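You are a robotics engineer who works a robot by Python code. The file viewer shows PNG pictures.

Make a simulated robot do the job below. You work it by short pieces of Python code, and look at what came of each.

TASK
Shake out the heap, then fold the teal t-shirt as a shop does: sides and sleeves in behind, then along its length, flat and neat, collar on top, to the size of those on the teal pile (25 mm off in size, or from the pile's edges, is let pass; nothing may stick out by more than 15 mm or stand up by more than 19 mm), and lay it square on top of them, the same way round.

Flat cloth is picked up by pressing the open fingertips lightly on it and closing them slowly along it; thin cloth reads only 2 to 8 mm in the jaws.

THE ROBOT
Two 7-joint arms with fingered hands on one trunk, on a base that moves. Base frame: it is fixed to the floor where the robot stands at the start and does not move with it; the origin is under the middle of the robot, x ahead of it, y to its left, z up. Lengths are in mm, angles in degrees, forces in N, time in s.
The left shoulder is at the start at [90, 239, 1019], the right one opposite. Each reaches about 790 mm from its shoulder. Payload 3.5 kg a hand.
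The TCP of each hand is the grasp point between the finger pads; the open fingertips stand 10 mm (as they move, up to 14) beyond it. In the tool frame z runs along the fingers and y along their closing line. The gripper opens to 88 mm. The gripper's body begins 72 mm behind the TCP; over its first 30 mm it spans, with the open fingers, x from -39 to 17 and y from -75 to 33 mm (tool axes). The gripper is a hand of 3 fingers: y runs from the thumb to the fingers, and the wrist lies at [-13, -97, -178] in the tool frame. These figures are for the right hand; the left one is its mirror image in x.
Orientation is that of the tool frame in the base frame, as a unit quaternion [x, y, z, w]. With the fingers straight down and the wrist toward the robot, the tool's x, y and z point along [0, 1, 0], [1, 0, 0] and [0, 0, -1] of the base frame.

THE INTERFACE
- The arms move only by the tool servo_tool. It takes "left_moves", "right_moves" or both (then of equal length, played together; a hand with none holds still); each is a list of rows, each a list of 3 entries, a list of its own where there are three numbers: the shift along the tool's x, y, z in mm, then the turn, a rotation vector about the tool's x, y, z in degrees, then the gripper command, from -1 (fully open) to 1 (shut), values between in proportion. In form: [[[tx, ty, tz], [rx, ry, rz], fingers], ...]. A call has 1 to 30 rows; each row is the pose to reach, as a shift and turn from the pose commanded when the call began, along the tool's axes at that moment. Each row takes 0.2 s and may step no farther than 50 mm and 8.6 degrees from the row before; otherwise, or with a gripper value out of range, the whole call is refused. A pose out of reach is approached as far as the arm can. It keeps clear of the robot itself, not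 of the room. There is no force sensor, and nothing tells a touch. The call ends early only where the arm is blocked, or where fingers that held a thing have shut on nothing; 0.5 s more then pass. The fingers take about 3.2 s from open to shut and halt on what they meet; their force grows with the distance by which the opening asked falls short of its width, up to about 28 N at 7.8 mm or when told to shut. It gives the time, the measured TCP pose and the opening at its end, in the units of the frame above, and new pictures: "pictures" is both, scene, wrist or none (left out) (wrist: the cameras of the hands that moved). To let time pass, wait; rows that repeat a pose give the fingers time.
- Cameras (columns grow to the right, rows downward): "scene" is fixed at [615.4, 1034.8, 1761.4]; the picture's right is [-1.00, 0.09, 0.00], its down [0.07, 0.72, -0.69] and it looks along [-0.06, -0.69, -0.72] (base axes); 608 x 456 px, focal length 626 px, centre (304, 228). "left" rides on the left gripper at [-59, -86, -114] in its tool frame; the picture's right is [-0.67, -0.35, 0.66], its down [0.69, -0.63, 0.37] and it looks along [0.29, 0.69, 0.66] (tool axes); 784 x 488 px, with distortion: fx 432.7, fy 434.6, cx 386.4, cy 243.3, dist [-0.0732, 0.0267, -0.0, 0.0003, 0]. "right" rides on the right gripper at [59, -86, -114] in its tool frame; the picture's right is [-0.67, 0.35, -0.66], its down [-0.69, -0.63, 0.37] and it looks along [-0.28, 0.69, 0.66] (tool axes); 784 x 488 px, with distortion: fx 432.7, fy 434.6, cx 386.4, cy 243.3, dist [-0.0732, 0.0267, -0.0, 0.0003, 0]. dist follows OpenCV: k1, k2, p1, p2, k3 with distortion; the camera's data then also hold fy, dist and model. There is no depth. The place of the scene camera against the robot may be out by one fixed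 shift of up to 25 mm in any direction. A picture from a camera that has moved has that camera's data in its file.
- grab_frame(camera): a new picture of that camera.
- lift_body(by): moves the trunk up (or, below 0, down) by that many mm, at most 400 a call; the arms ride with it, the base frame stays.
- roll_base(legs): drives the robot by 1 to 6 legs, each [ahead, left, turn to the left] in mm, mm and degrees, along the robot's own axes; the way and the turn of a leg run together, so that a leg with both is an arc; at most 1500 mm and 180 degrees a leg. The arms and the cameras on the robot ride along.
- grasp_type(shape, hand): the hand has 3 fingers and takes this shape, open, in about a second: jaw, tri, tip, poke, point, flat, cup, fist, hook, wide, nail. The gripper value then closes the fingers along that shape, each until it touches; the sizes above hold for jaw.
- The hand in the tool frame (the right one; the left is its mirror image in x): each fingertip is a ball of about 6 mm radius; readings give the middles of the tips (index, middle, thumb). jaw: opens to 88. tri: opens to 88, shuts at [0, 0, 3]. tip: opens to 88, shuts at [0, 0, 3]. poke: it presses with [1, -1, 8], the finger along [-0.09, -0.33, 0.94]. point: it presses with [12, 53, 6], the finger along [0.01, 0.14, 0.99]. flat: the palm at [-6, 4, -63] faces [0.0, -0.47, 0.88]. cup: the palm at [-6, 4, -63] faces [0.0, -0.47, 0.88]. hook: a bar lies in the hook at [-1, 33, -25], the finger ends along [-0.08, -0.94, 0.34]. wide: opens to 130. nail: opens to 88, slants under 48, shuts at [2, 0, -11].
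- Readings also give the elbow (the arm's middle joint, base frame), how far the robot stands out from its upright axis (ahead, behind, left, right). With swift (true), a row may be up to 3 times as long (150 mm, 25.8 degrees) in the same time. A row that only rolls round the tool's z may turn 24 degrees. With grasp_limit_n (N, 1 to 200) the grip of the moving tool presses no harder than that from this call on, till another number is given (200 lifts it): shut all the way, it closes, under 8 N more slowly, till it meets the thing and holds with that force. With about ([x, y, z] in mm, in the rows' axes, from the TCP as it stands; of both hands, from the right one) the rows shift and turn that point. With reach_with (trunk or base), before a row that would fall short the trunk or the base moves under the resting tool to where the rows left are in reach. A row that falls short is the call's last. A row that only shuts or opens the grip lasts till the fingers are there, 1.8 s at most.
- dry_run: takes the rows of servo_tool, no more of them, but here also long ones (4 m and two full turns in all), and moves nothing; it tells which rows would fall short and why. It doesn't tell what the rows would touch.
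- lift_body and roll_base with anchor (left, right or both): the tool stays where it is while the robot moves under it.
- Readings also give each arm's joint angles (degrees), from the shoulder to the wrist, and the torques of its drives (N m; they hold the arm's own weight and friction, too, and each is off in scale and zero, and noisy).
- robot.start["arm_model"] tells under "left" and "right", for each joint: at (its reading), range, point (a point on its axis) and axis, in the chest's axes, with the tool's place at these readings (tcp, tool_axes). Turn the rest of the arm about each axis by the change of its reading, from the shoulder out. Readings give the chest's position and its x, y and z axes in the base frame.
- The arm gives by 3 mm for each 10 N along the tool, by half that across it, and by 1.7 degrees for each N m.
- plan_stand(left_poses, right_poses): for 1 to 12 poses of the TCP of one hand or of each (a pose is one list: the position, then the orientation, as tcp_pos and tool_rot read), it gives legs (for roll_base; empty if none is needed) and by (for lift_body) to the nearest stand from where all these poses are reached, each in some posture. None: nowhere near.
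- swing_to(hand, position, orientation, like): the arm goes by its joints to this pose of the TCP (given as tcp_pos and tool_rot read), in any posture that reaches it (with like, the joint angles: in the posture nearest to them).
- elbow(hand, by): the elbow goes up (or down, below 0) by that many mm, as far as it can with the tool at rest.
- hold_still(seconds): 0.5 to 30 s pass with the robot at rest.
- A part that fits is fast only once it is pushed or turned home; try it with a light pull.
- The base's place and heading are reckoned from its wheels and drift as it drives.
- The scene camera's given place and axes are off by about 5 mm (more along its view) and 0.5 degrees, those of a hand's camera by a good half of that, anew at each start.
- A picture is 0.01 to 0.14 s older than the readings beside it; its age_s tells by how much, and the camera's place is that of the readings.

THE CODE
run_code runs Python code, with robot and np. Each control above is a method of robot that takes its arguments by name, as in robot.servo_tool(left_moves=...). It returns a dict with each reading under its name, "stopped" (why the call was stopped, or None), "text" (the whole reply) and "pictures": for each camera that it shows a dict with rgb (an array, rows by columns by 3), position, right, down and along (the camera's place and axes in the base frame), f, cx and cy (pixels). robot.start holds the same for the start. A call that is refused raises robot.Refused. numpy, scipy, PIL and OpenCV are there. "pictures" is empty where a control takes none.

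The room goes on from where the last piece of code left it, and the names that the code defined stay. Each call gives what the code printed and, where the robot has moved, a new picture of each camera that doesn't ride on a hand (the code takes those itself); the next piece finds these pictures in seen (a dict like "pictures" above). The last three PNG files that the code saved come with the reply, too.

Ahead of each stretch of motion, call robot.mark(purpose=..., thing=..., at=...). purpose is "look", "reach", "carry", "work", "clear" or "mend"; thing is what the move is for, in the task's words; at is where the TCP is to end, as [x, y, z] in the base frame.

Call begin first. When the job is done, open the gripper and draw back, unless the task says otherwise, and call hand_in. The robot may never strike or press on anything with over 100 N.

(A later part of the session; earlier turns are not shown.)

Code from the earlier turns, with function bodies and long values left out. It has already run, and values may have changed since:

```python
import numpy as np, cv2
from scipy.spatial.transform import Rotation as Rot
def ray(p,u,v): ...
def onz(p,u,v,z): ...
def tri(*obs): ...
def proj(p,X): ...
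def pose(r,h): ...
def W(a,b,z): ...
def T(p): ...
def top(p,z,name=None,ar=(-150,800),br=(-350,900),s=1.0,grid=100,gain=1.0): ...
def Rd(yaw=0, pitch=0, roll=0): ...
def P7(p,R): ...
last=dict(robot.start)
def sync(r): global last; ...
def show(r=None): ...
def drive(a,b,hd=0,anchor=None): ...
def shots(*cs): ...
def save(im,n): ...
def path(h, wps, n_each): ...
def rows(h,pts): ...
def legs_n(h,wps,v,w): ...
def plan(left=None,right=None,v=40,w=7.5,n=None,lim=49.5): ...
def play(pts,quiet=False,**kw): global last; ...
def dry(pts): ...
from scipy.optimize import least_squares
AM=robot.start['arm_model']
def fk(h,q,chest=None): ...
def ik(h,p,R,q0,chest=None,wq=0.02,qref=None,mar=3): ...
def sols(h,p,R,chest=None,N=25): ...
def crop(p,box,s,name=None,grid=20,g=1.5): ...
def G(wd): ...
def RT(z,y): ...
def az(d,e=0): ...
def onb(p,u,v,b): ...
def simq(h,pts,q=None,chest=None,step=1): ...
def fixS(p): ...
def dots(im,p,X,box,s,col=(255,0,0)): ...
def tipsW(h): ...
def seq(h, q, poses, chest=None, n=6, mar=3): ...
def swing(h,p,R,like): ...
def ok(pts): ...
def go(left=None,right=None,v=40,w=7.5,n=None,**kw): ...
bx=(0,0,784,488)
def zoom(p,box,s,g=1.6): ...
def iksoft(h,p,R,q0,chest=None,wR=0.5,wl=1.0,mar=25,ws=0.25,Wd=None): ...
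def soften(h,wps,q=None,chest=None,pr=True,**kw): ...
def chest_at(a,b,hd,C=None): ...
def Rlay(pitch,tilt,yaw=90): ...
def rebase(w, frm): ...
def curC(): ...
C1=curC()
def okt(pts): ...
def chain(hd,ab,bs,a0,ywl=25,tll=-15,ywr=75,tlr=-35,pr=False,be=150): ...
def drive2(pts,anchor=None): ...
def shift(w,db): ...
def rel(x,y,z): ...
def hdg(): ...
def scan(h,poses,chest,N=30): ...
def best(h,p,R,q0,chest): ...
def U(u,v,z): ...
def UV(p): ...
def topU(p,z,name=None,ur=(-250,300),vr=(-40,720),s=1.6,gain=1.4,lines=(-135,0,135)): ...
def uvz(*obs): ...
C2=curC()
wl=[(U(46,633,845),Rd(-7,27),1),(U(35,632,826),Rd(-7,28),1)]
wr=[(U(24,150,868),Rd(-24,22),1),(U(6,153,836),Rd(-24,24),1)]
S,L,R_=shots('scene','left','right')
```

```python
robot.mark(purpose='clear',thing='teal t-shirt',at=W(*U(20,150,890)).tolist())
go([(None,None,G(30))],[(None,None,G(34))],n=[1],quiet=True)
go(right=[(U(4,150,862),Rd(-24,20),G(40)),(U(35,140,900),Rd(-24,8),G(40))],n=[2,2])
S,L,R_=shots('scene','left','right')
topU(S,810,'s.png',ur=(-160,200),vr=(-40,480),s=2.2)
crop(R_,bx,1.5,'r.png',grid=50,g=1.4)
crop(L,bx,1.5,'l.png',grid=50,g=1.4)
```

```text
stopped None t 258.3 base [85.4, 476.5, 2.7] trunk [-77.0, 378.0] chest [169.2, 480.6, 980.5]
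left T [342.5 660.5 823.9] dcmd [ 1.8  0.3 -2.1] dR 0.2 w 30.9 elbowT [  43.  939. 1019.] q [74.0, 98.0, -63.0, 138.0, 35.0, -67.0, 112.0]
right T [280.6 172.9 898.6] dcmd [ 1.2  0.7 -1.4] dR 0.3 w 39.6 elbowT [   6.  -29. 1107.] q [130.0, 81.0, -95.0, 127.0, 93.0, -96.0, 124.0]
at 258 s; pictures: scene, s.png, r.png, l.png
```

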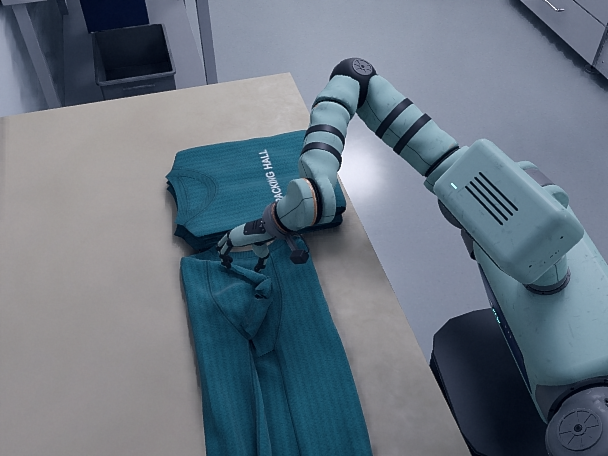

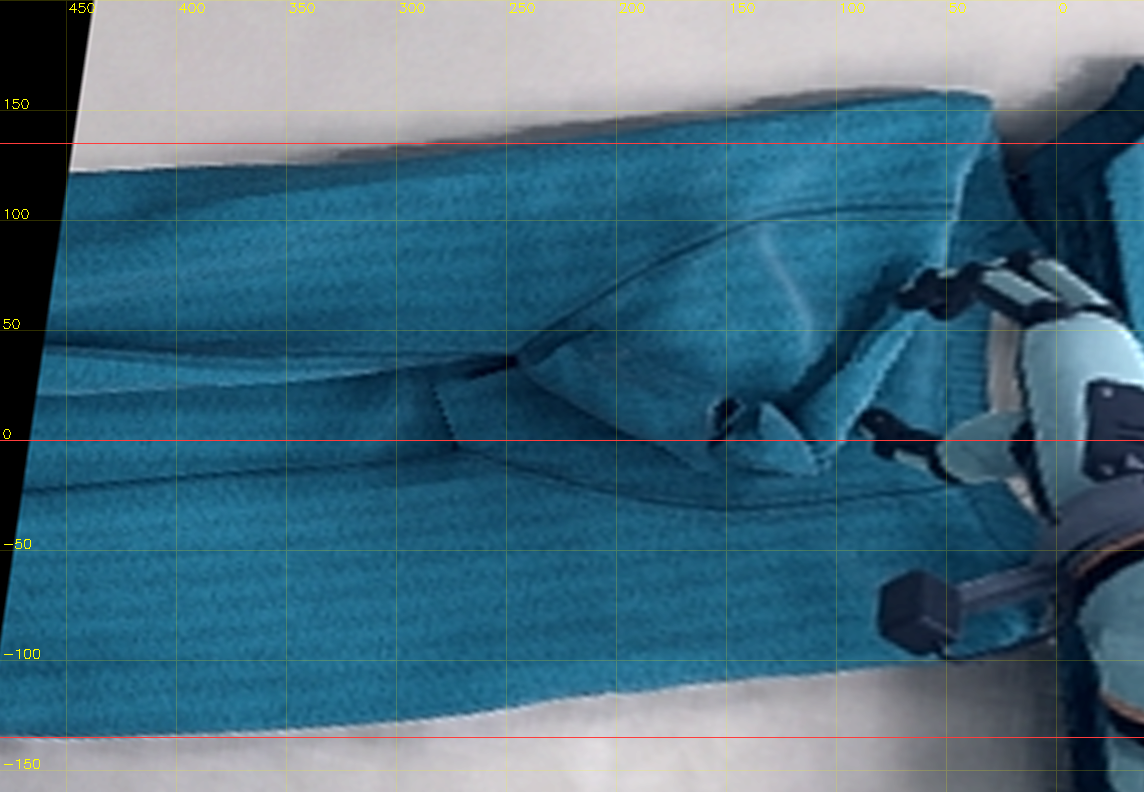

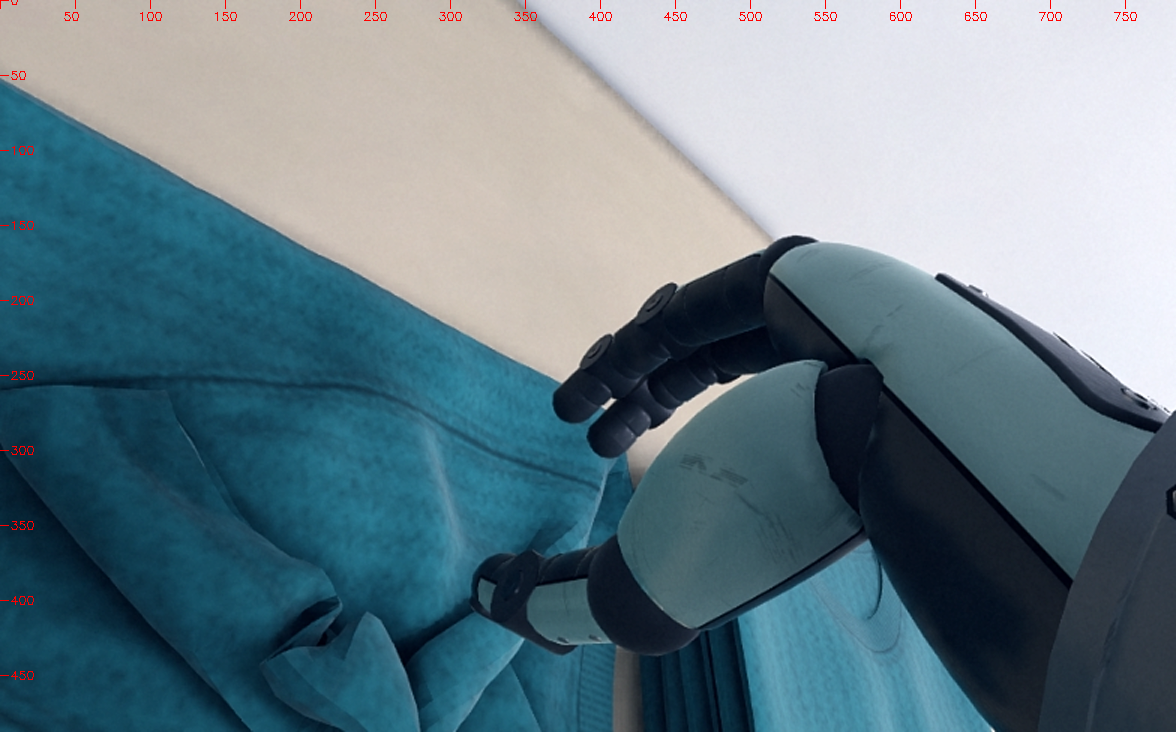

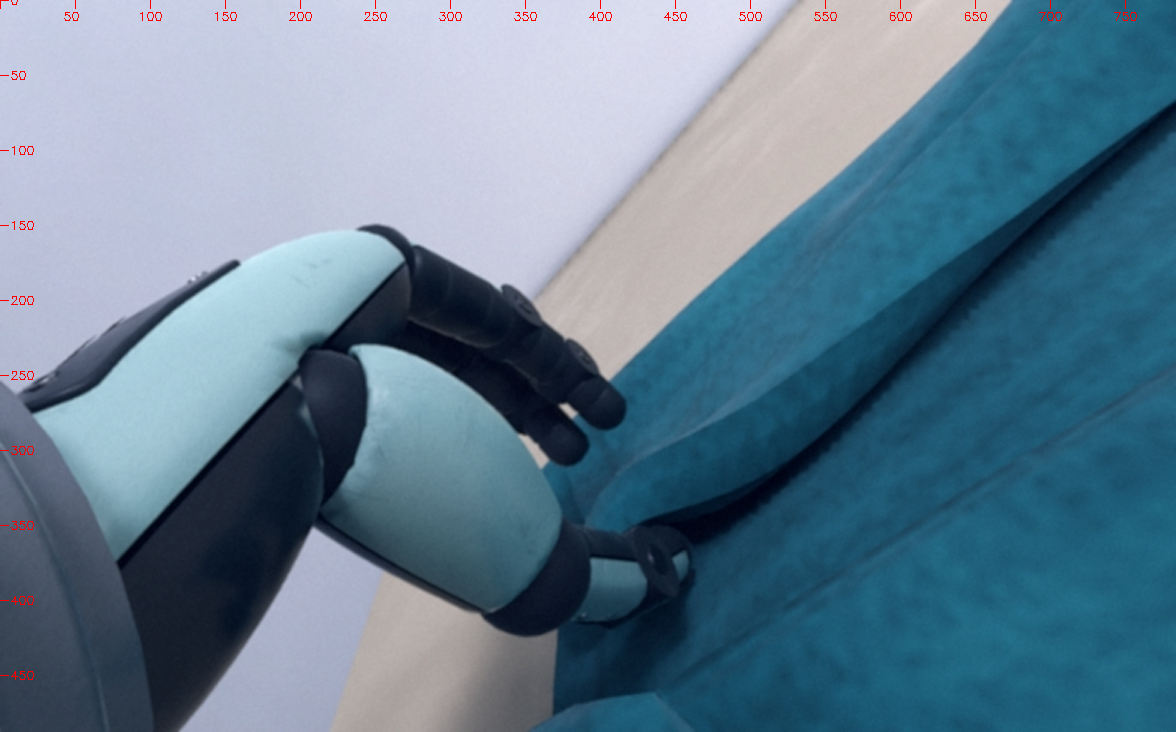

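```python
def spx(p,u,v,z): 
    q=proj(p,W(*U(u,v,z))[None])[0];return (p,q[0],q[1])
print('flap corner',uvz((R_,167/1.5,390/1.5),spx(S,50,210,810)))
print('cuff top',uvz((R_,335/1.5,598/1.5),spx(S,19,146,810)))
print('tip',uvz((R_,372/1.5,613/1.5),spx(S,16,134,810)))
print('seam',uvz((R_,420/1.5,413/1.5),spx(S,98,135,810)))
topU(R_,822,'r.png',ur=(-40,170),vr=(40,280),s=4.5,gain=1.7)
topU(S,822,'s.png',ur=(-40,170),vr=(40,280),s=4.5,gain=1.6)
```

```text
flap corner ([52.0, 220.0, 829.0], [4.0, 4.0])
cuff top ([20.0, 157.0, 827.0], [1.8, 1.8])
tip ([18.0, 149.0, 831.0], [2.4, 2.4])
seam ([97.0, 142.0, 818.0], [0.1, 0.1])
at 258 s; pictures: r.png, s.png
```

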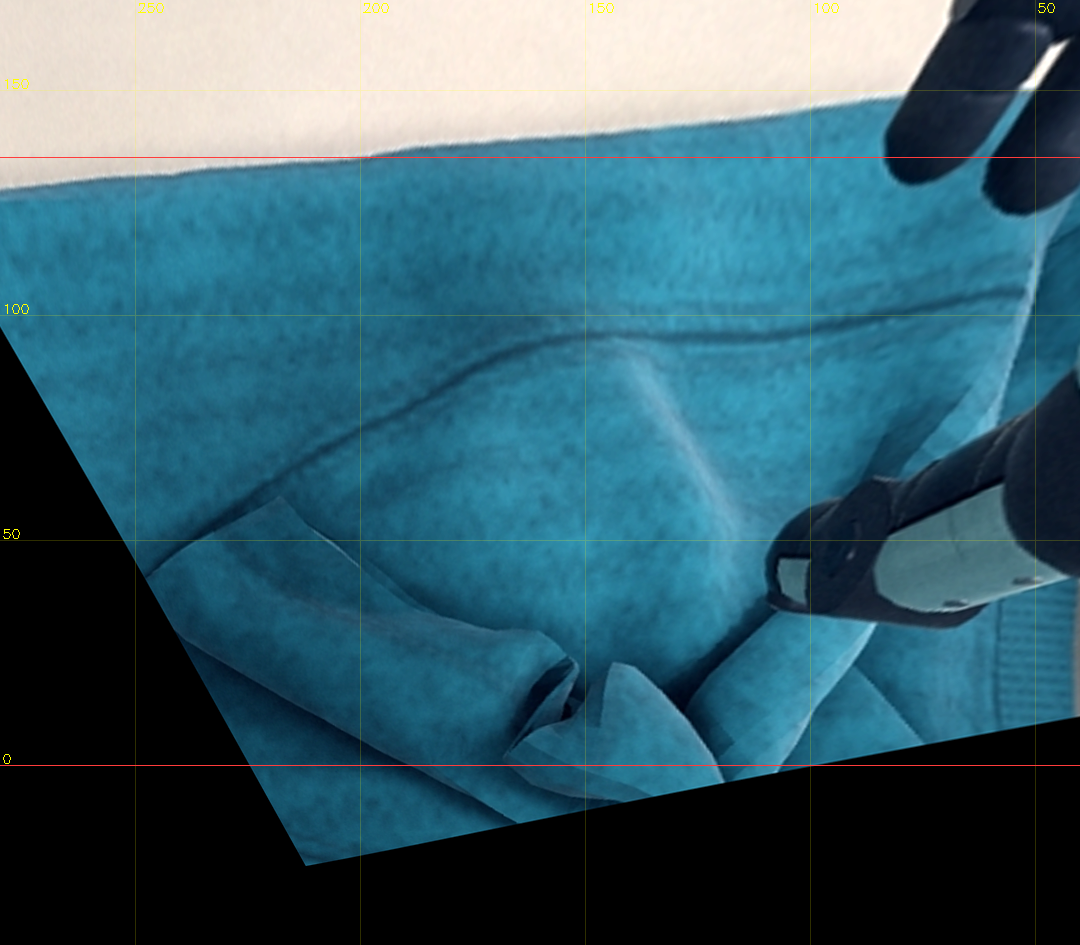

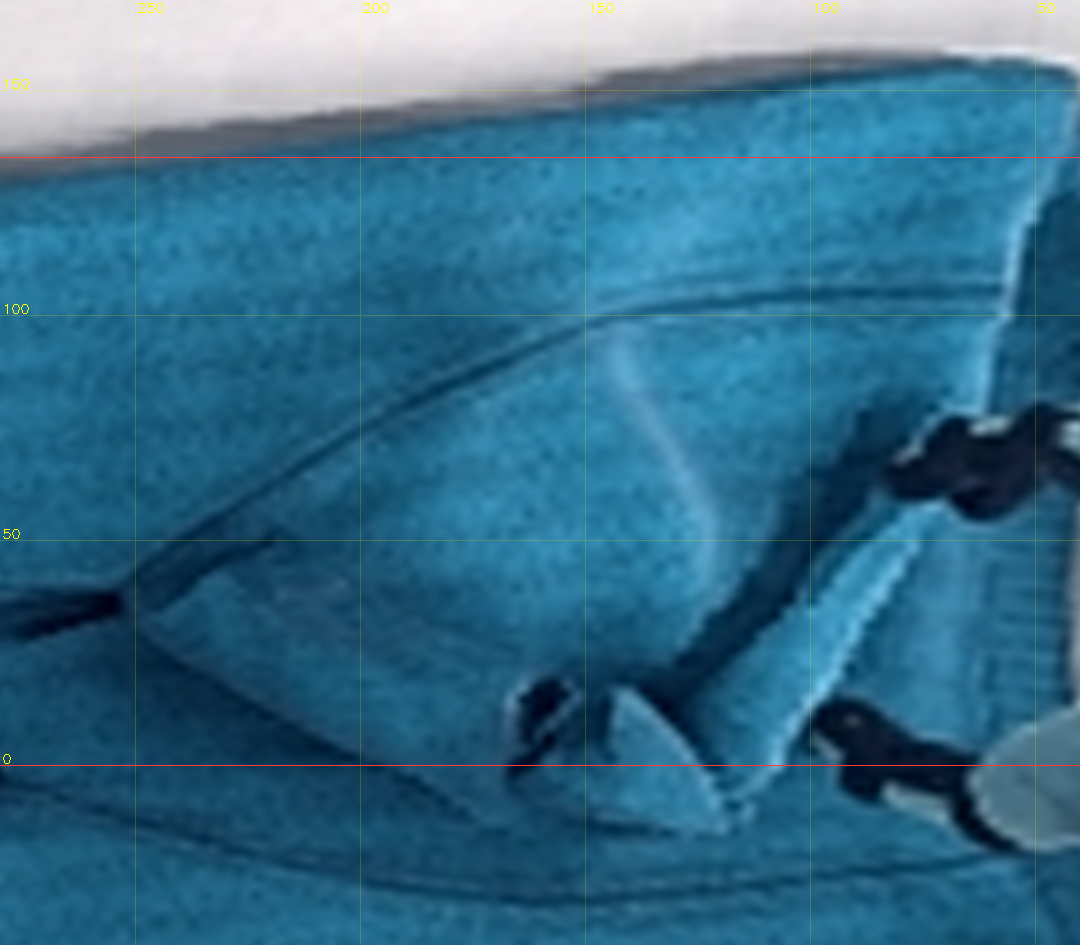

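```python
for yw in (35,45,55):
    wr=[(U(72,160,870),Rd(yw,0),G(50)),(U(70,165,826),Rd(yw,0),G(50)),(U(-42,200,824),Rd(yw,0),G(56)),(U(-52,204,870),Rd(yw,0),G(56))]
    print(yw,okt(plan(right=wr)))
soften('right',wr);
```

```text
35 OK
45 OK
55 OK
right [318. 188. 870.] q [117.  81. -87. 112. 100. -59.  30.] e 0.0 off [  3. -13.  17.] z [ 0.13 -0.19 -0.97] y [ 0.79  0.62 -0.01]
right [317. 193. 826.] q [108.  79. -84. 105. 114. -53.   6.] e 0.0 off [ 2. -5.  6.] z [ 0.06 -0.08 -1.  ] y [ 0.66  0.75 -0.02]
right [210. 242. 824.] q [107.  87. -83. 126. 115. -51.  11.] e 0.0 off [ 1.  2. -2.] z [-0.03  0.01 -1.  ] y [ 0.55  0.83 -0.01]
right [201. 247. 870.] q [113.  90. -80. 128. 119. -54.  15.] e 0.0 off [-1.  0. -0.] z [ 0.01  0.01 -1.  ] y [0.57 0.82 0.01]
at 258 s; pictures: scene
```

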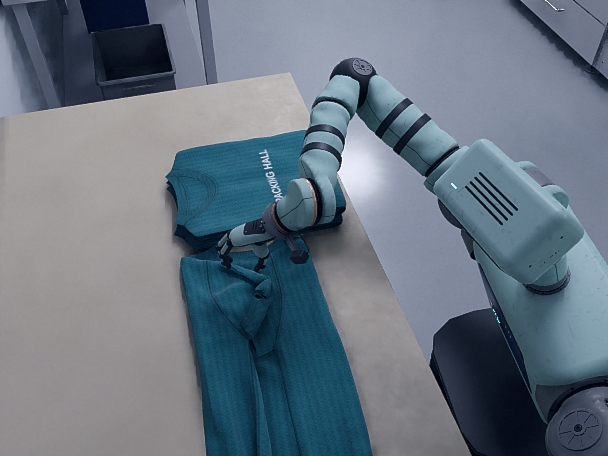

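```python
wr=[(U(72,160,862),Rd(48,0),G(50)),(U(68,165,826.5),Rd(50,0),G(50)),(U(-44,200,824.5),Rd(50,0),G(56)),(U(-54,204,860),Rd(50,0),G(56)),(U(-50,190,900),Rd(45,0),G(56))]
wl=[(U(26,634,850),Rd(-7,20),G(34)),(U(26,640,880),Rd(-7,12),G(38)),(U(26,660,930),Rd(-7,0),G(38)),(U(26,660,930),Rd(-7,0),G(38)),(U(26,660,930),Rd(-7,0),G(38))]
robot.mark(purpose='work',thing='teal t-shirt',at=W(*U(-44,200,824.5)).tolist())
go(wl,wr,n=[10,2,7,2,1])
S,L,R_=shots('scene','left','right')
topU(S,814,'s.png',ur=(-160,200),vr=(-40,480),s=2.2)
crop(R_,bx,1.5,'r.png',grid=50,g=1.4)
crop(L,bx,1.5,'l.png',grid=50,g=1.4)
```

```text
stopped None t 263.3 base [85.3, 476.5, 2.7] trunk [-77.0, 378.0] chest [168.9, 480.4, 979.8]
left T [337.4 689.  928.7] dcmd [ 2.2 -0.1 -1.3] dR 0.3 w 37.8 elbowT [  49.  925. 1062.] q [101.0, 98.0, -60.0, 118.0, 108.0, -85.0, 74.0]
right T [201.6 232.9 898.8] dcmd [ 0.4  0.3 -1.2] dR 0.2 w 54.0 elbowT [ -46.  -64. 1083.] q [121.0, 93.0, -82.0, 130.0, 118.0, -60.0, 30.0]
at 263 s; pictures: scene, s.png, r.png, l.png
```

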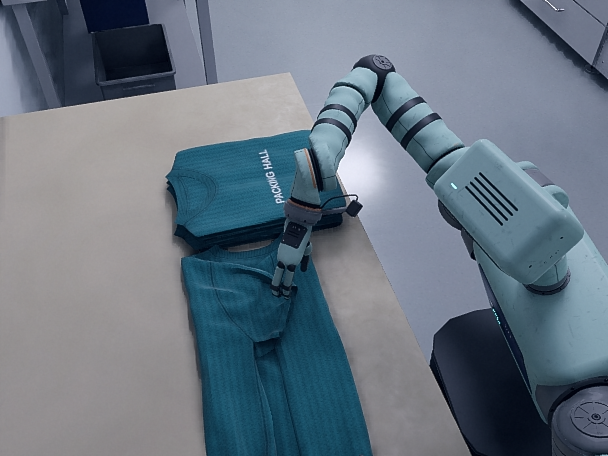

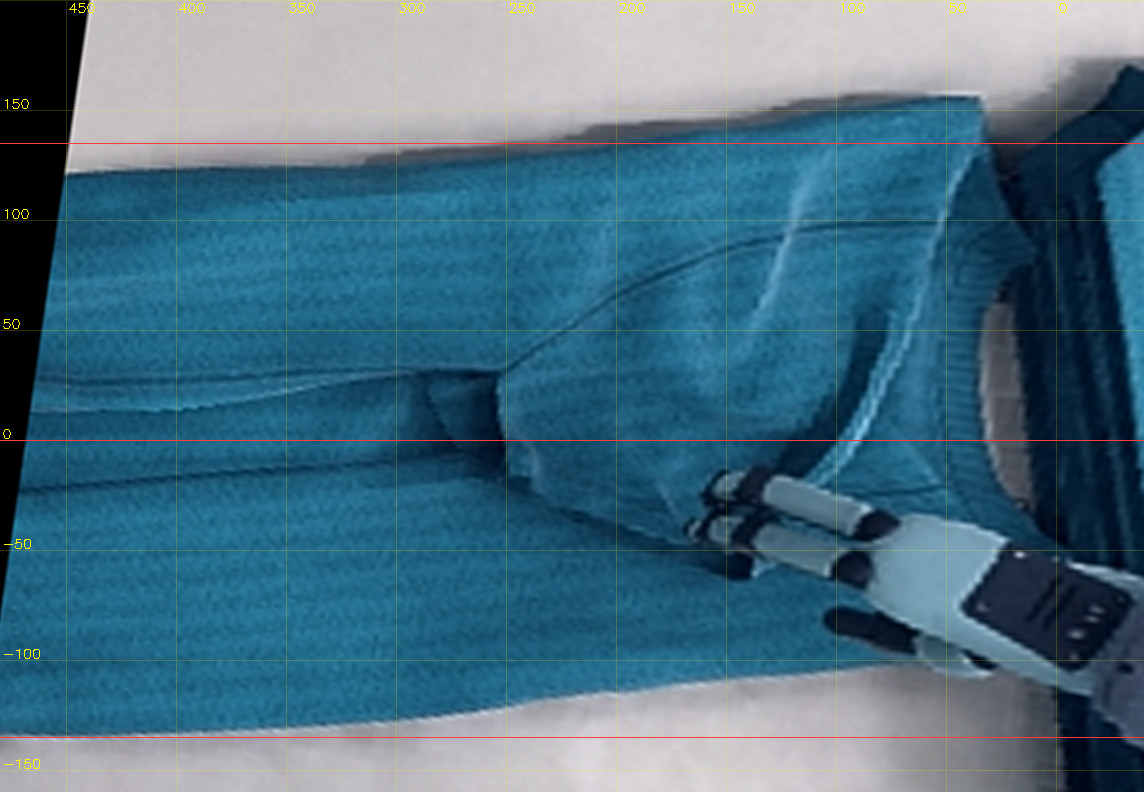

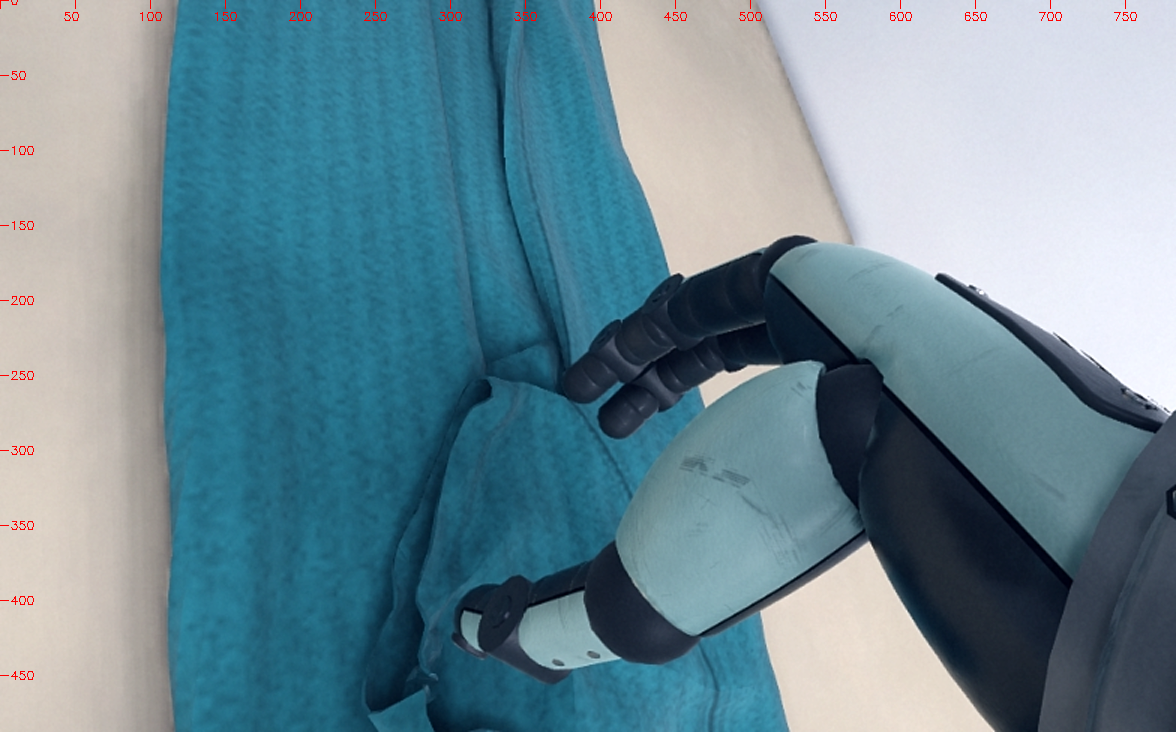

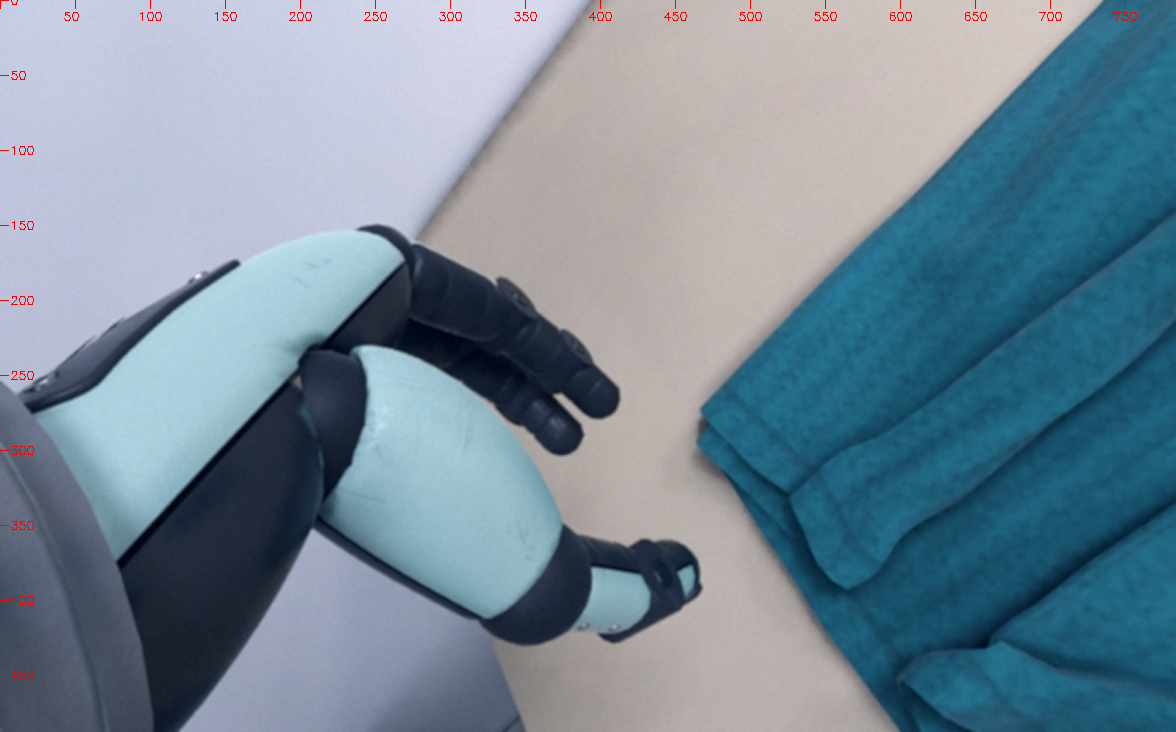

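```python
a=topU(L,807,None,ur=(-170,190),vr=(300,720),s=2.4,gain=1.6)
save(a,'l.png')
a=topU(R_,808,None,ur=(-170,190),vr=(140,720),s=2,gain=1.5)
save(a,'r.png')
# pile at its top height
top(S,856,'s.png',ar=(-20,440),br=(-280,120),s=2.2,grid=50,gain=1.4);
```

```text
at 263 s; pictures: l.png, r.png, s.png
```

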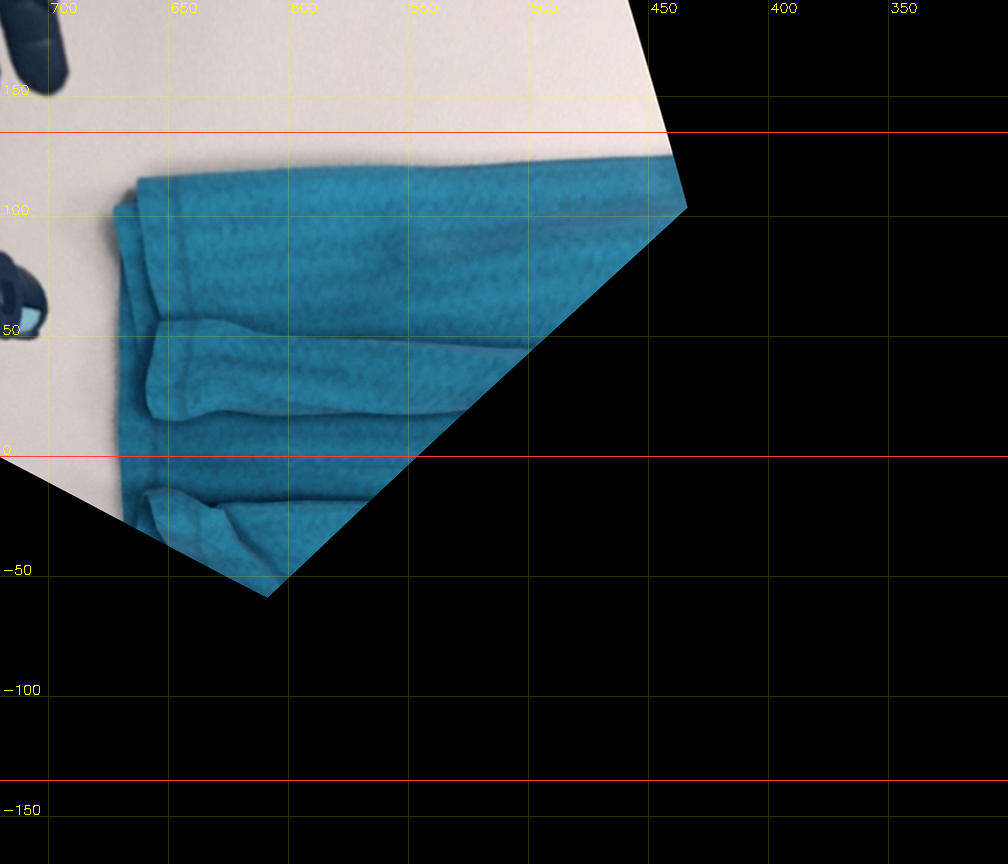

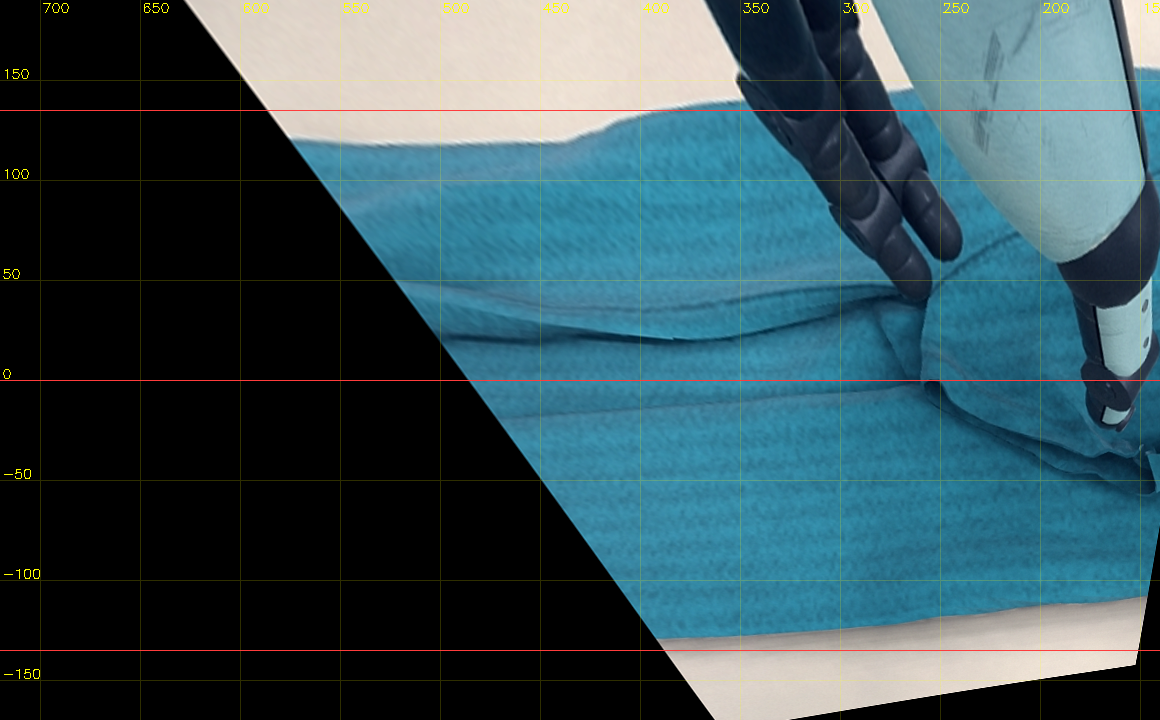

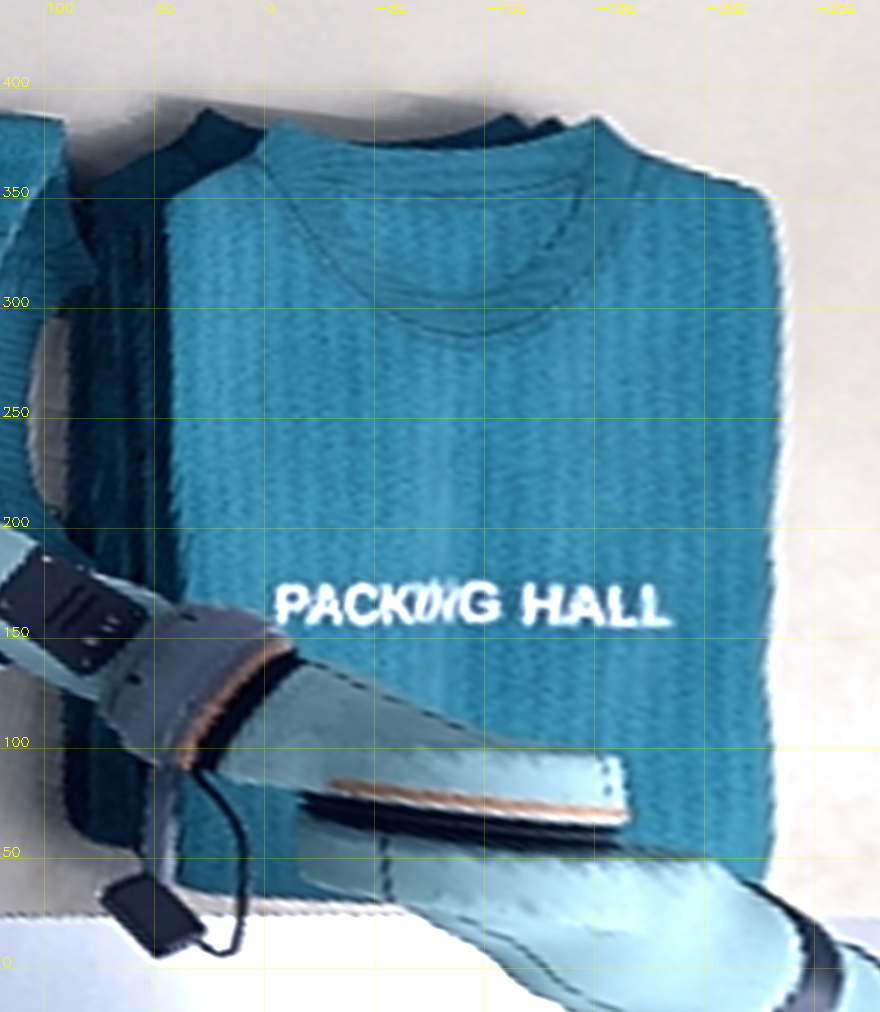

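```python
def ikm(h,p,R,chest,q0=None,mar=20):
    rg=np.array(AM[h]['range']);Rm=R.as_matrix()
    q0=np.array([100,75,-75,100,100,-70,70.]) if q0 is None else np.array(q0,float)
    def f(q):
        a,B,pts=fk(h,q,chest);lim=np.maximum(0,q-(rg[:,1]-mar))+np.maximum(0,(rg[:,0]+mar)-q)
        return np.r_[a-W(*p),200*cv2.Rodrigues(Rm.T@B)[0].ravel(),0.1*lim,0.01*(q-q0)]
    s=least_squares(f,np.clip(q0,rg[:,0]+1,rg[:,1]-1),bounds=(rg[:,0],rg[:,1]),max_nfev=50)
    q=s.x;m=min((q-rg[:,0]).min(),(rg[:,1]-q).min());return q,np.linalg.norm(s.fun[:6]),m,fk(h,q,chest)[2]
import time
t0=time.time()
pl=U(-88,648,810);pr=U(72,648,810);print(pl,pr)
for Cn,C in(('C1',C1),('C2',C2)):
  for hd in (30,45,60):
    for db in (-200,-300,-400):
        ch=chest_at(-300,pl[1]+db,hd,C);s=''
        for yw,pt in((80,2),(80,30),(60,2)):
            ql,el,ml,_=ikm('left',pl,Rd(yw,pt),ch);qr,er,mr,_=ikm('right',pr,Rd(yw,pt),ch)
            s+=f' | y{yw} p{pt}: L e{el:.0f} m{ml:.0f} q4 {ql[3]:.0f} q6 {ql[5]:.0f} q7 {ql[6]:.0f}; R e{er:.0f} m{mr:.0f} q4 {qr[3]:.0f} q6 {qr[5]:.0f}'
        print(Cn,hd,db,s)
print(time.time()-t0)
```

```text
(np.float64(220.704), np.float64(691.816), 810) (np.float64(379.424), np.float64(671.816), 810)
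C1 30 -200  | y80 p2: L e0 m12 q4 33 q6 -108 q7 153; R e0 m43 q4 45 q6 -54 | y80 p30: L e17 m0 q4 22 q6 -122 q7 162; R e0 m38 q4 53 q6 37 | y60 p2: L e0 m24 q4 56 q6 -96 q7 144; R e0 m58 q4 60 q6 -41
C1 30 -300  | y80 p2: L e0 m23 q4 46 q6 -102 q7 149; R e18 m9 q4 11 q6 -51 | y80 p30: L e0 m11 q4 27 q6 -119 q7 156; R e1 m12 q4 14 q6 47 | y60 p2: L e0 m35 q4 63 q6 -92 q7 137; R e1 m12 q4 14 q6 -44
C1 30 -400  | y80 p2: L e0 m36 q4 45 q6 -101 q7 136; R e67 m9 q4 11 q6 -37 | y80 p30: L e0 m19 q4 38 q6 -112 q7 153; R e45 m9 q4 11 q6 30 | y60 p2: L e0 m47 q4 61 q6 -83 q7 124; R e53 m9 q4 11 q6 -31
C1 45 -200  | y80 p2: L e36 m0 q4 29 q6 -95 q7 142; R e0 m51 q4 71 q6 -46 | y80 p30: L e63 m0 q4 40 q6 -114 q7 158; R e0 m52 q4 73 q6 30 | y60 p2: L e12 m0 q4 28 q6 -85 q7 122; R e0 m63 q4 81 q6 -31
C1 45 -300  | y80 p2: L e23 m0 q4 12 q6 -85 q7 124; R e0 m48 q4 50 q6 -50 | y80 p30: L e37 m0 q4 24 q6 -102 q7 146; R e0 m47 q4 60 q6 27 | y60 p2: L e1 m4 q4 18 q6 -76 q7 107; R e0 m60 q4 62 q6 -37
C1 45 -400  | y80 p2: L e26 m9 q4 11 q6 -77 q7 114; R e18 m9 q4 11 q6 -48 | y80 p30: L e30 m2 q4 11 q6 -85 q7 134; R e0 m23 q4 25 q6 36 | y60 p2: L e6 m10 q4 12 q6 -65 q7 92; R e3 m10 q4 12 q6 -41
C1 60 -200  | y80 p2: L e87 m0 q4 44 q6 -84 q7 140; R e0 m35 q4 84 q6 -28 | y80 p30: L e113 m0 q4 54 q6 -102 q7 150; R e0 m55 q4 84 q6 39 | y60 p2: L e63 m0 q4 44 q6 -75 q7 122; R e0 m50 q4 94 q6 -15
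C1 60 -300  | y80 p2: L e69 m0 q4 31 q6 -78 q7 127; R e0 m51 q4 72 q6 -39 | y80 p30: L e85 m0 q4 40 q6 -93 q7 142; R e0 m64 q4 76 q6 25 | y60 p2: L e47 m0 q4 29 q6 -67 q7 107; R e0 m63 q4 81 q6 -27
C1 60 -400  | y80 p2: L e71 m0 q4 16 q6 -67 q7 112; R e0 m45 q4 47 q6 -47 | y80 p30: L e74 m0 q4 25 q6 -78 q7 132; R e0 m55 q4 60 q6 22 | y60 p2: L e52 m0 q4 13 q6 -55 q7 89; R e0 m57 q4 59 q6 -36
C2 30 -200  | y80 p2: L e0 m16 q4 71 q6 -90 q7 156; R e0 m50 q4 83 q6 -65 | y80 p30: L e0 m1 q4 62 q6 -111 q7 171; R e0 m49 q4 92 q6 -33 | y60 p2: L e0 m19 q4 84 q6 -91 q7 153; R e0 m52 q4 92 q6 -57
C2 30 -300  | y80 p2: L e0 m19 q4 79 q6 -86 q7 153; R e0 m54 q4 64 q6 -67 | y80 p30: L e0 m3 q4 76 q6 -98 q7 169; R e0 m57 q4 80 q6 -30 | y60 p2: L e0 m22 q4 91 q6 -102 q7 150; R e0 m67 q4 73 q6 -61
C2 30 -400  | y80 p2: L e0 m20 q4 81 q6 -99 q7 152; R e1 m12 q4 14 q6 -68 | y80 p30: L e0 m1 q4 83 q6 -101 q7 171; R e0 m56 q4 58 q6 -35 | y60 p2: L e0 m34 q4 91 q6 -101 q7 138; R e0 m37 q4 39 q6 -61
C2 45 -200  | y80 p2: L e0 m6 q4 37 q6 -117 q7 154; R e0 m42 q4 98 q6 -51 | y80 p30: L e18 m0 q4 42 q6 -138 q7 172; R e0 m39 q4 105 q6 17 | y60 p2: L e0 m17 q4 59 q6 -105 q7 142; R e0 m38 q4 106 q6 -48
C2 45 -300  | y80 p2: L e0 m21 q4 50 q6 -110 q7 149; R e0 m52 q4 85 q6 -59 | y80 p30: L e0 m8 q4 47 q6 -120 q7 163; R e0 m48 q4 96 q6 -24 | y60 p2: L e0 m30 q4 67 q6 -100 q7 135; R e0 m51 q4 93 q6 -57
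C2 45 -400  | y80 p2: L e0 m32 q4 52 q6 -106 q7 139; R e0 m55 q4 64 q6 -64 | y80 p30: L e0 m19 q4 56 q6 -141 q7 153; R e0 m63 q4 81 q6 -24 | y60 p2: L e0 m41 q4 66 q6 -96 q7 123; R e0 m69 q4 73 q6 -61
C2 60 -200  | y80 p2: L e47 m0 q4 42 q6 -100 q7 144; R e0 m24 q4 105 q6 -43 | y80 p30: L e73 m0 q4 55 q6 -116 q7 161; R e0 m21 q4 109 q6 32 | y60 p2: L e22 m0 q4 42 q6 -90 q7 125; R e0 m23 q4 114 q6 -37
C2 60 -300  | y80 p2: L e25 m0 q4 28 q6 -100 q7 130; R e0 m39 q4 97 q6 -43 | y80 p30: L e39 m0 q4 43 q6 -115 q7 150; R e0 m34 q4 105 q6 16 | y60 p2: L e1 m0 q4 26 q6 -89 q7 108; R e0 m39 q4 105 q6 -45
C2 60 -400  | y80 p2: L e22 m0 q4 12 q6 -92 q7 112; R e0 m50 q4 82 q6 -54 | y80 p30: L e19 m0 q4 28 q6 -103 q7 134; R e0 m50 q4 94 q6 -17 | y60 p2: L e1 m3 q4 15 q6 -81 q7 91; R e0 m54 q4 90 q6 -55
5.407302379608154
at 263 s; pictures: none, as the robot has not moved
```

```python
def baseT(): 
    x,y,h_=last['robot x, y, heading'];b=T(np.r_[x,y,0]);return b[0],b[1],hdg()
def ride(p,R,fut):
    # pose to take now so that it rides to (p,R) when the base stands at fut=(a,b,heading)
    a0,b0,h0=baseT();d=Rot.from_euler('z',h0-fut[2],degrees=True)
    q=d.apply([p[0]-fut[0],p[1]-fut[1],0])+[a0,b0,p[2]]
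    return tuple(q),d*R
B1=(-300,375,30)
ch=chest_at(*B1,C2)
for nm,hl,hr,B in [('pinch',(U(-92,640,810),Rd(58,2)),(U(80,640,810),Rd(80,2)),B1),('up',(U(-92,635,1010),Rd(58,5)),(U(80,635,1010),Rd(80,5)),B1),
                 ('late',(U(-70,200,1010),Rd(60,12)),(U(102,215,1010),Rd(82,12)),(-300,-70,30)),
                 ('end',(U(-60,110,835),Rd(62,24)),(U(110,130,835),Rd(85,24)),(-300,-70,30)),
                 ('sh',(U(-70,100,810),Rd(60,2)),(U(125,120,810),Rd(95,2)),(-300,-70,30))]:
    ch=chest_at(*B,C2)
    ql,el,ml,_=ikm('left',*hl,ch);qr,er,mr,_=ikm('right',*hr,ch)
    print(nm,ql.round(),round(el),round(ml),qr.round(),round(er),round(mr))
pl_,Rl_=ride(U(-92,640,915),Rd(58,2),B1);pr_,Rr_=ride(U(80,640,915),Rd(80,2),B1)
print(np.round(pl_),np.round(pr_),baseT())
print(okt(plan([(pl_,Rl_,G(36))],[(pr_,Rr_,G(36))])))
```

```text
pinch [ 128.   34.  -99.   94.  104. -102.  149.] 0 23 [101.  45. -66.  59. 114. -65.   1.] 0 50
up [ 150.   37.  -99.   83.  126. -111.  135.] 0 20 [118.  44. -55.  47. 123. -89.   7.] 0 41
late [ 151.   41.  -97.   96.  124. -119.  148.] 0 19 [115.  47. -55.  60. 119. -78.  10.] 0 45
end [ 163.    2. -127.   97.  122.  -87.  169.] 0 3 [ 80.  65. -49.  91. 112. -43. -11.] 0 52
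sh [ 153.   17. -119.   99.  119.  -80.  157.] 0 15 [ 90.  56. -53.  73. 122. -76. -11.] 0 42
[340. 387. 915.] [463. 266. 915.] (np.float64(-257.4596337653487), np.float64(454.15698352217254), np.float64(-7.3999999999999995))
OK
at 263 s; pictures: scene
```

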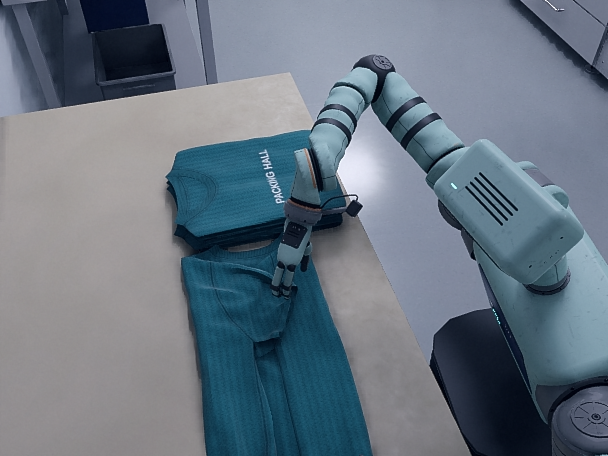

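```python
pl_,Rl_=ride(U(-92,630,915),Rd(50,2),B1);pr_,Rr_=ride(U(80,630,915),Rd(80,2),B1)
pln=plan([(pl_,Rl_,G(36))],[(pr_,Rr_,G(36))])
print(okt(pln))
robot.mark(purpose='reach',thing='teal t-shirt',at=W(*U(80,640,810)).tolist())
play(pln)
S0,L0,R0=shots('scene','left','right')
drive2([B1])
S,L,R_=shots('scene','left','right')
topU(S,812,'s.png',ur=(-160,200),vr=(-40,480),s=2.2)
crop(R_,bx,1.5,'r.png',grid=50,g=1.4)
crop(L,bx,1.5,'l.png',grid=50,g=1.4)
```

```text
OK
stopped None t 265.9 base [85.3, 476.5, 2.7] trunk [-77.0, 378.0] chest [170.6, 479.8, 979.9]
left T [335.7 379.4 913.5] dcmd [ 2.6  0.3 -1.5] dR 0.2 w 36.6 elbowT [ 197.  657. 1093.] q [128.0, 39.0, -81.0, 94.0, 111.0, -118.0, 141.0]
right T [457.1 258.1 913.3] dcmd [ 1.6 -0.5 -1.7] dR 0.3 w 36.0 elbowT [ 121.   74. 1056.] q [118.0, 51.0, -80.0, 59.0, 132.0, -69.0, 2.0]
stopped None t 268.2 base [61.8, 389.7, 41.6] trunk [-76.0, 378.0] chest [122.9, 445.5, 979.8]
left T [211.5 684.4 912.7] dcmd [0. 0. 0.] dR 0.0 w 36.6 elbowT [ -71.  814. 1092.] q [128.0, 39.0, -81.0, 94.0, 111.0, -118.0, 141.0]
right T [381.8 665.1 912.9] dcmd [0. 0. 0.] dR 0.0 w 36.0 elbowT [ 233.  310. 1056.] q [118.0, 51.0, -80.0, 60.0, 132.0, -69.0, 1.0]
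base T [-295.8  372.8    0. ]
at 268 s; pictures: scene, s.png, r.png, l.png
```

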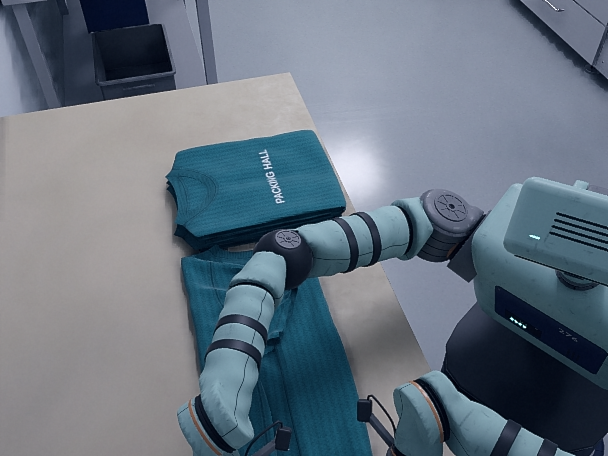

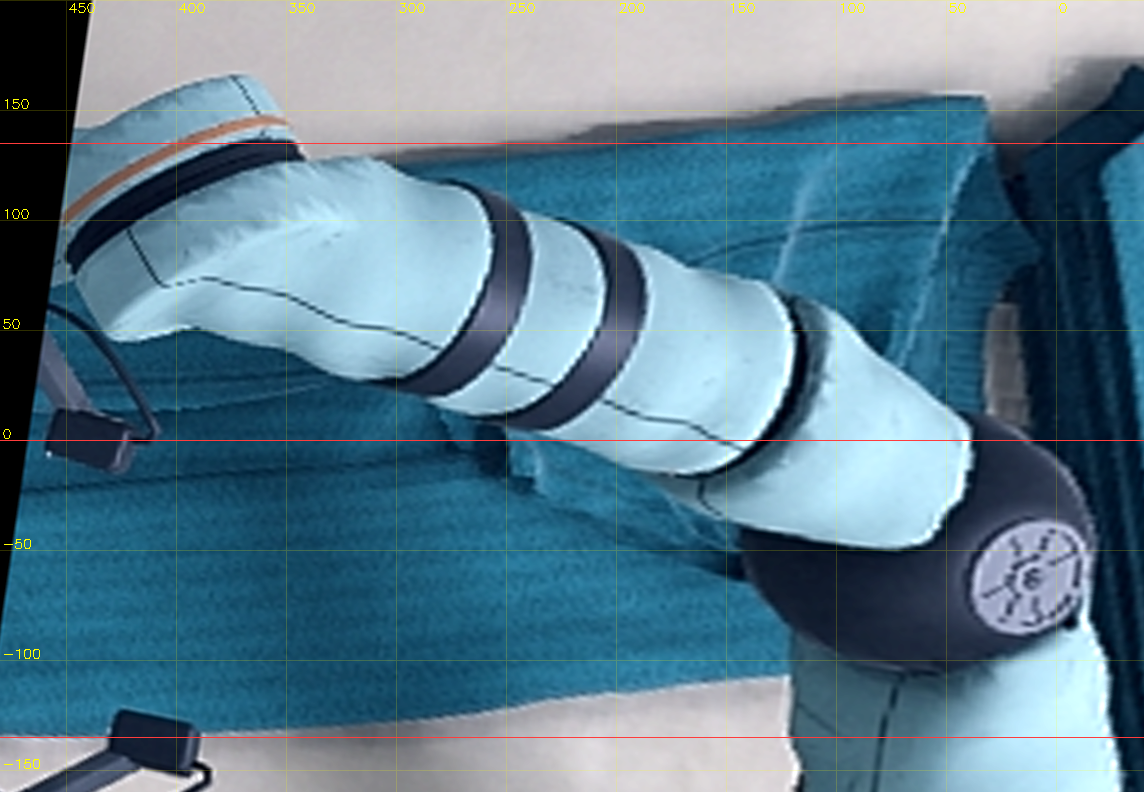

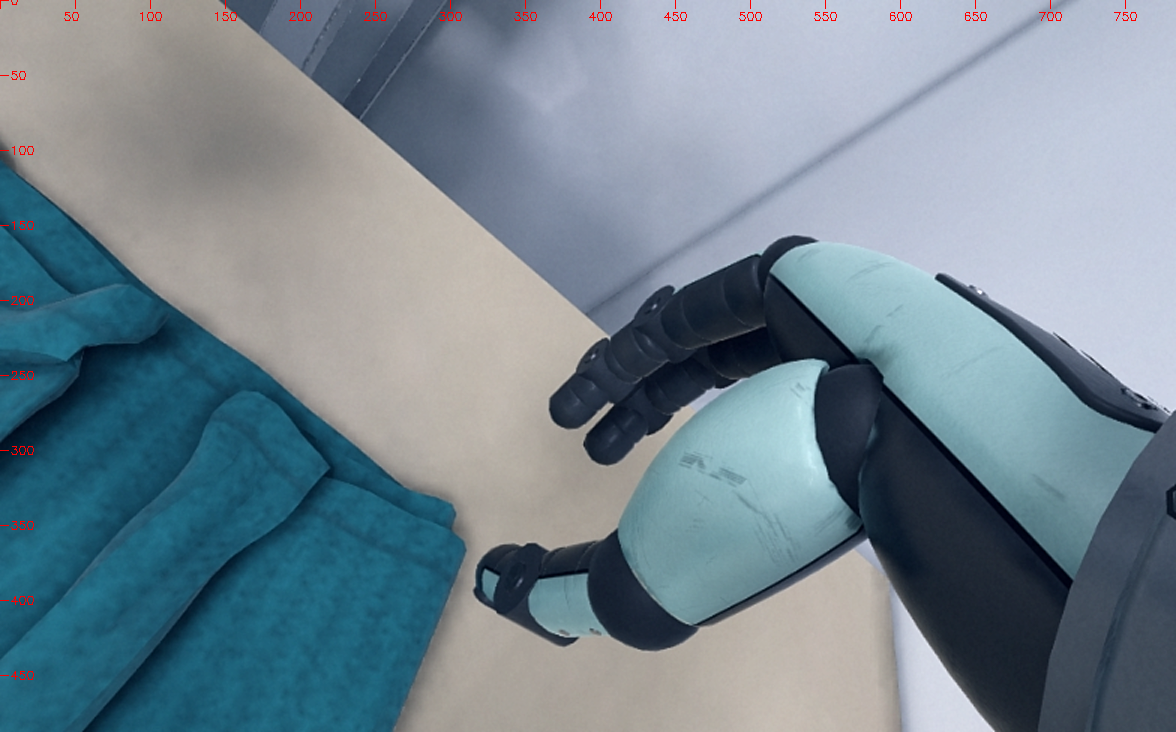

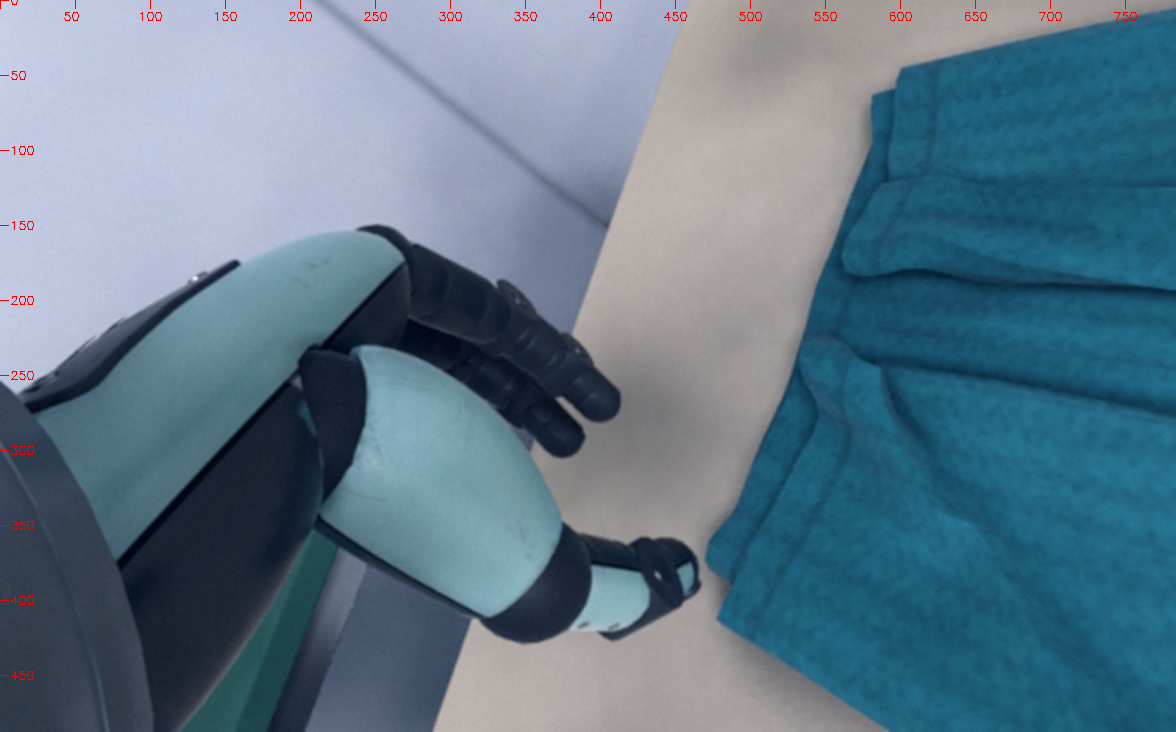

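```python
a=topU(L,807,None,ur=(-170,160),vr=(500,720),s=2.6,gain=1.6)
b=topU(R_,807,None,ur=(-170,160),vr=(500,720),s=2.6,gain=1.6)
save(np.hstack([a,b]),'l.png')
topU(S0,814,'s.png',ur=(-160,200),vr=(-40,480),s=2.2)
print('far corner',uvz((L,901/1.5,68/1.5),(R_,465/1.5,547/1.5)))
print('far low corner',uvz((L,873/1.5,95/1.5),(R_,453/1.5,505/1.5)))
print('pleat',uvz((L,884/1.5,184/1.5),(R_,329/1.5,468/1.5)))
print('near tip',uvz((L,802/1.5,345/1.5),(R_,168/1.5,320/1.5)))
```

```text
far corner ([100.0, 664.0, 824.0], [0.0, 0.0])
far low corner ([88.0, 672.0, 824.0], [1.0, 1.0])
pleat ([44.0, 653.0, 826.0], [1.1, 1.1])
near tip ([-22.0, 662.0, 823.0], [0.7, 0.7])
at 268 s; pictures: l.png, s.png
```

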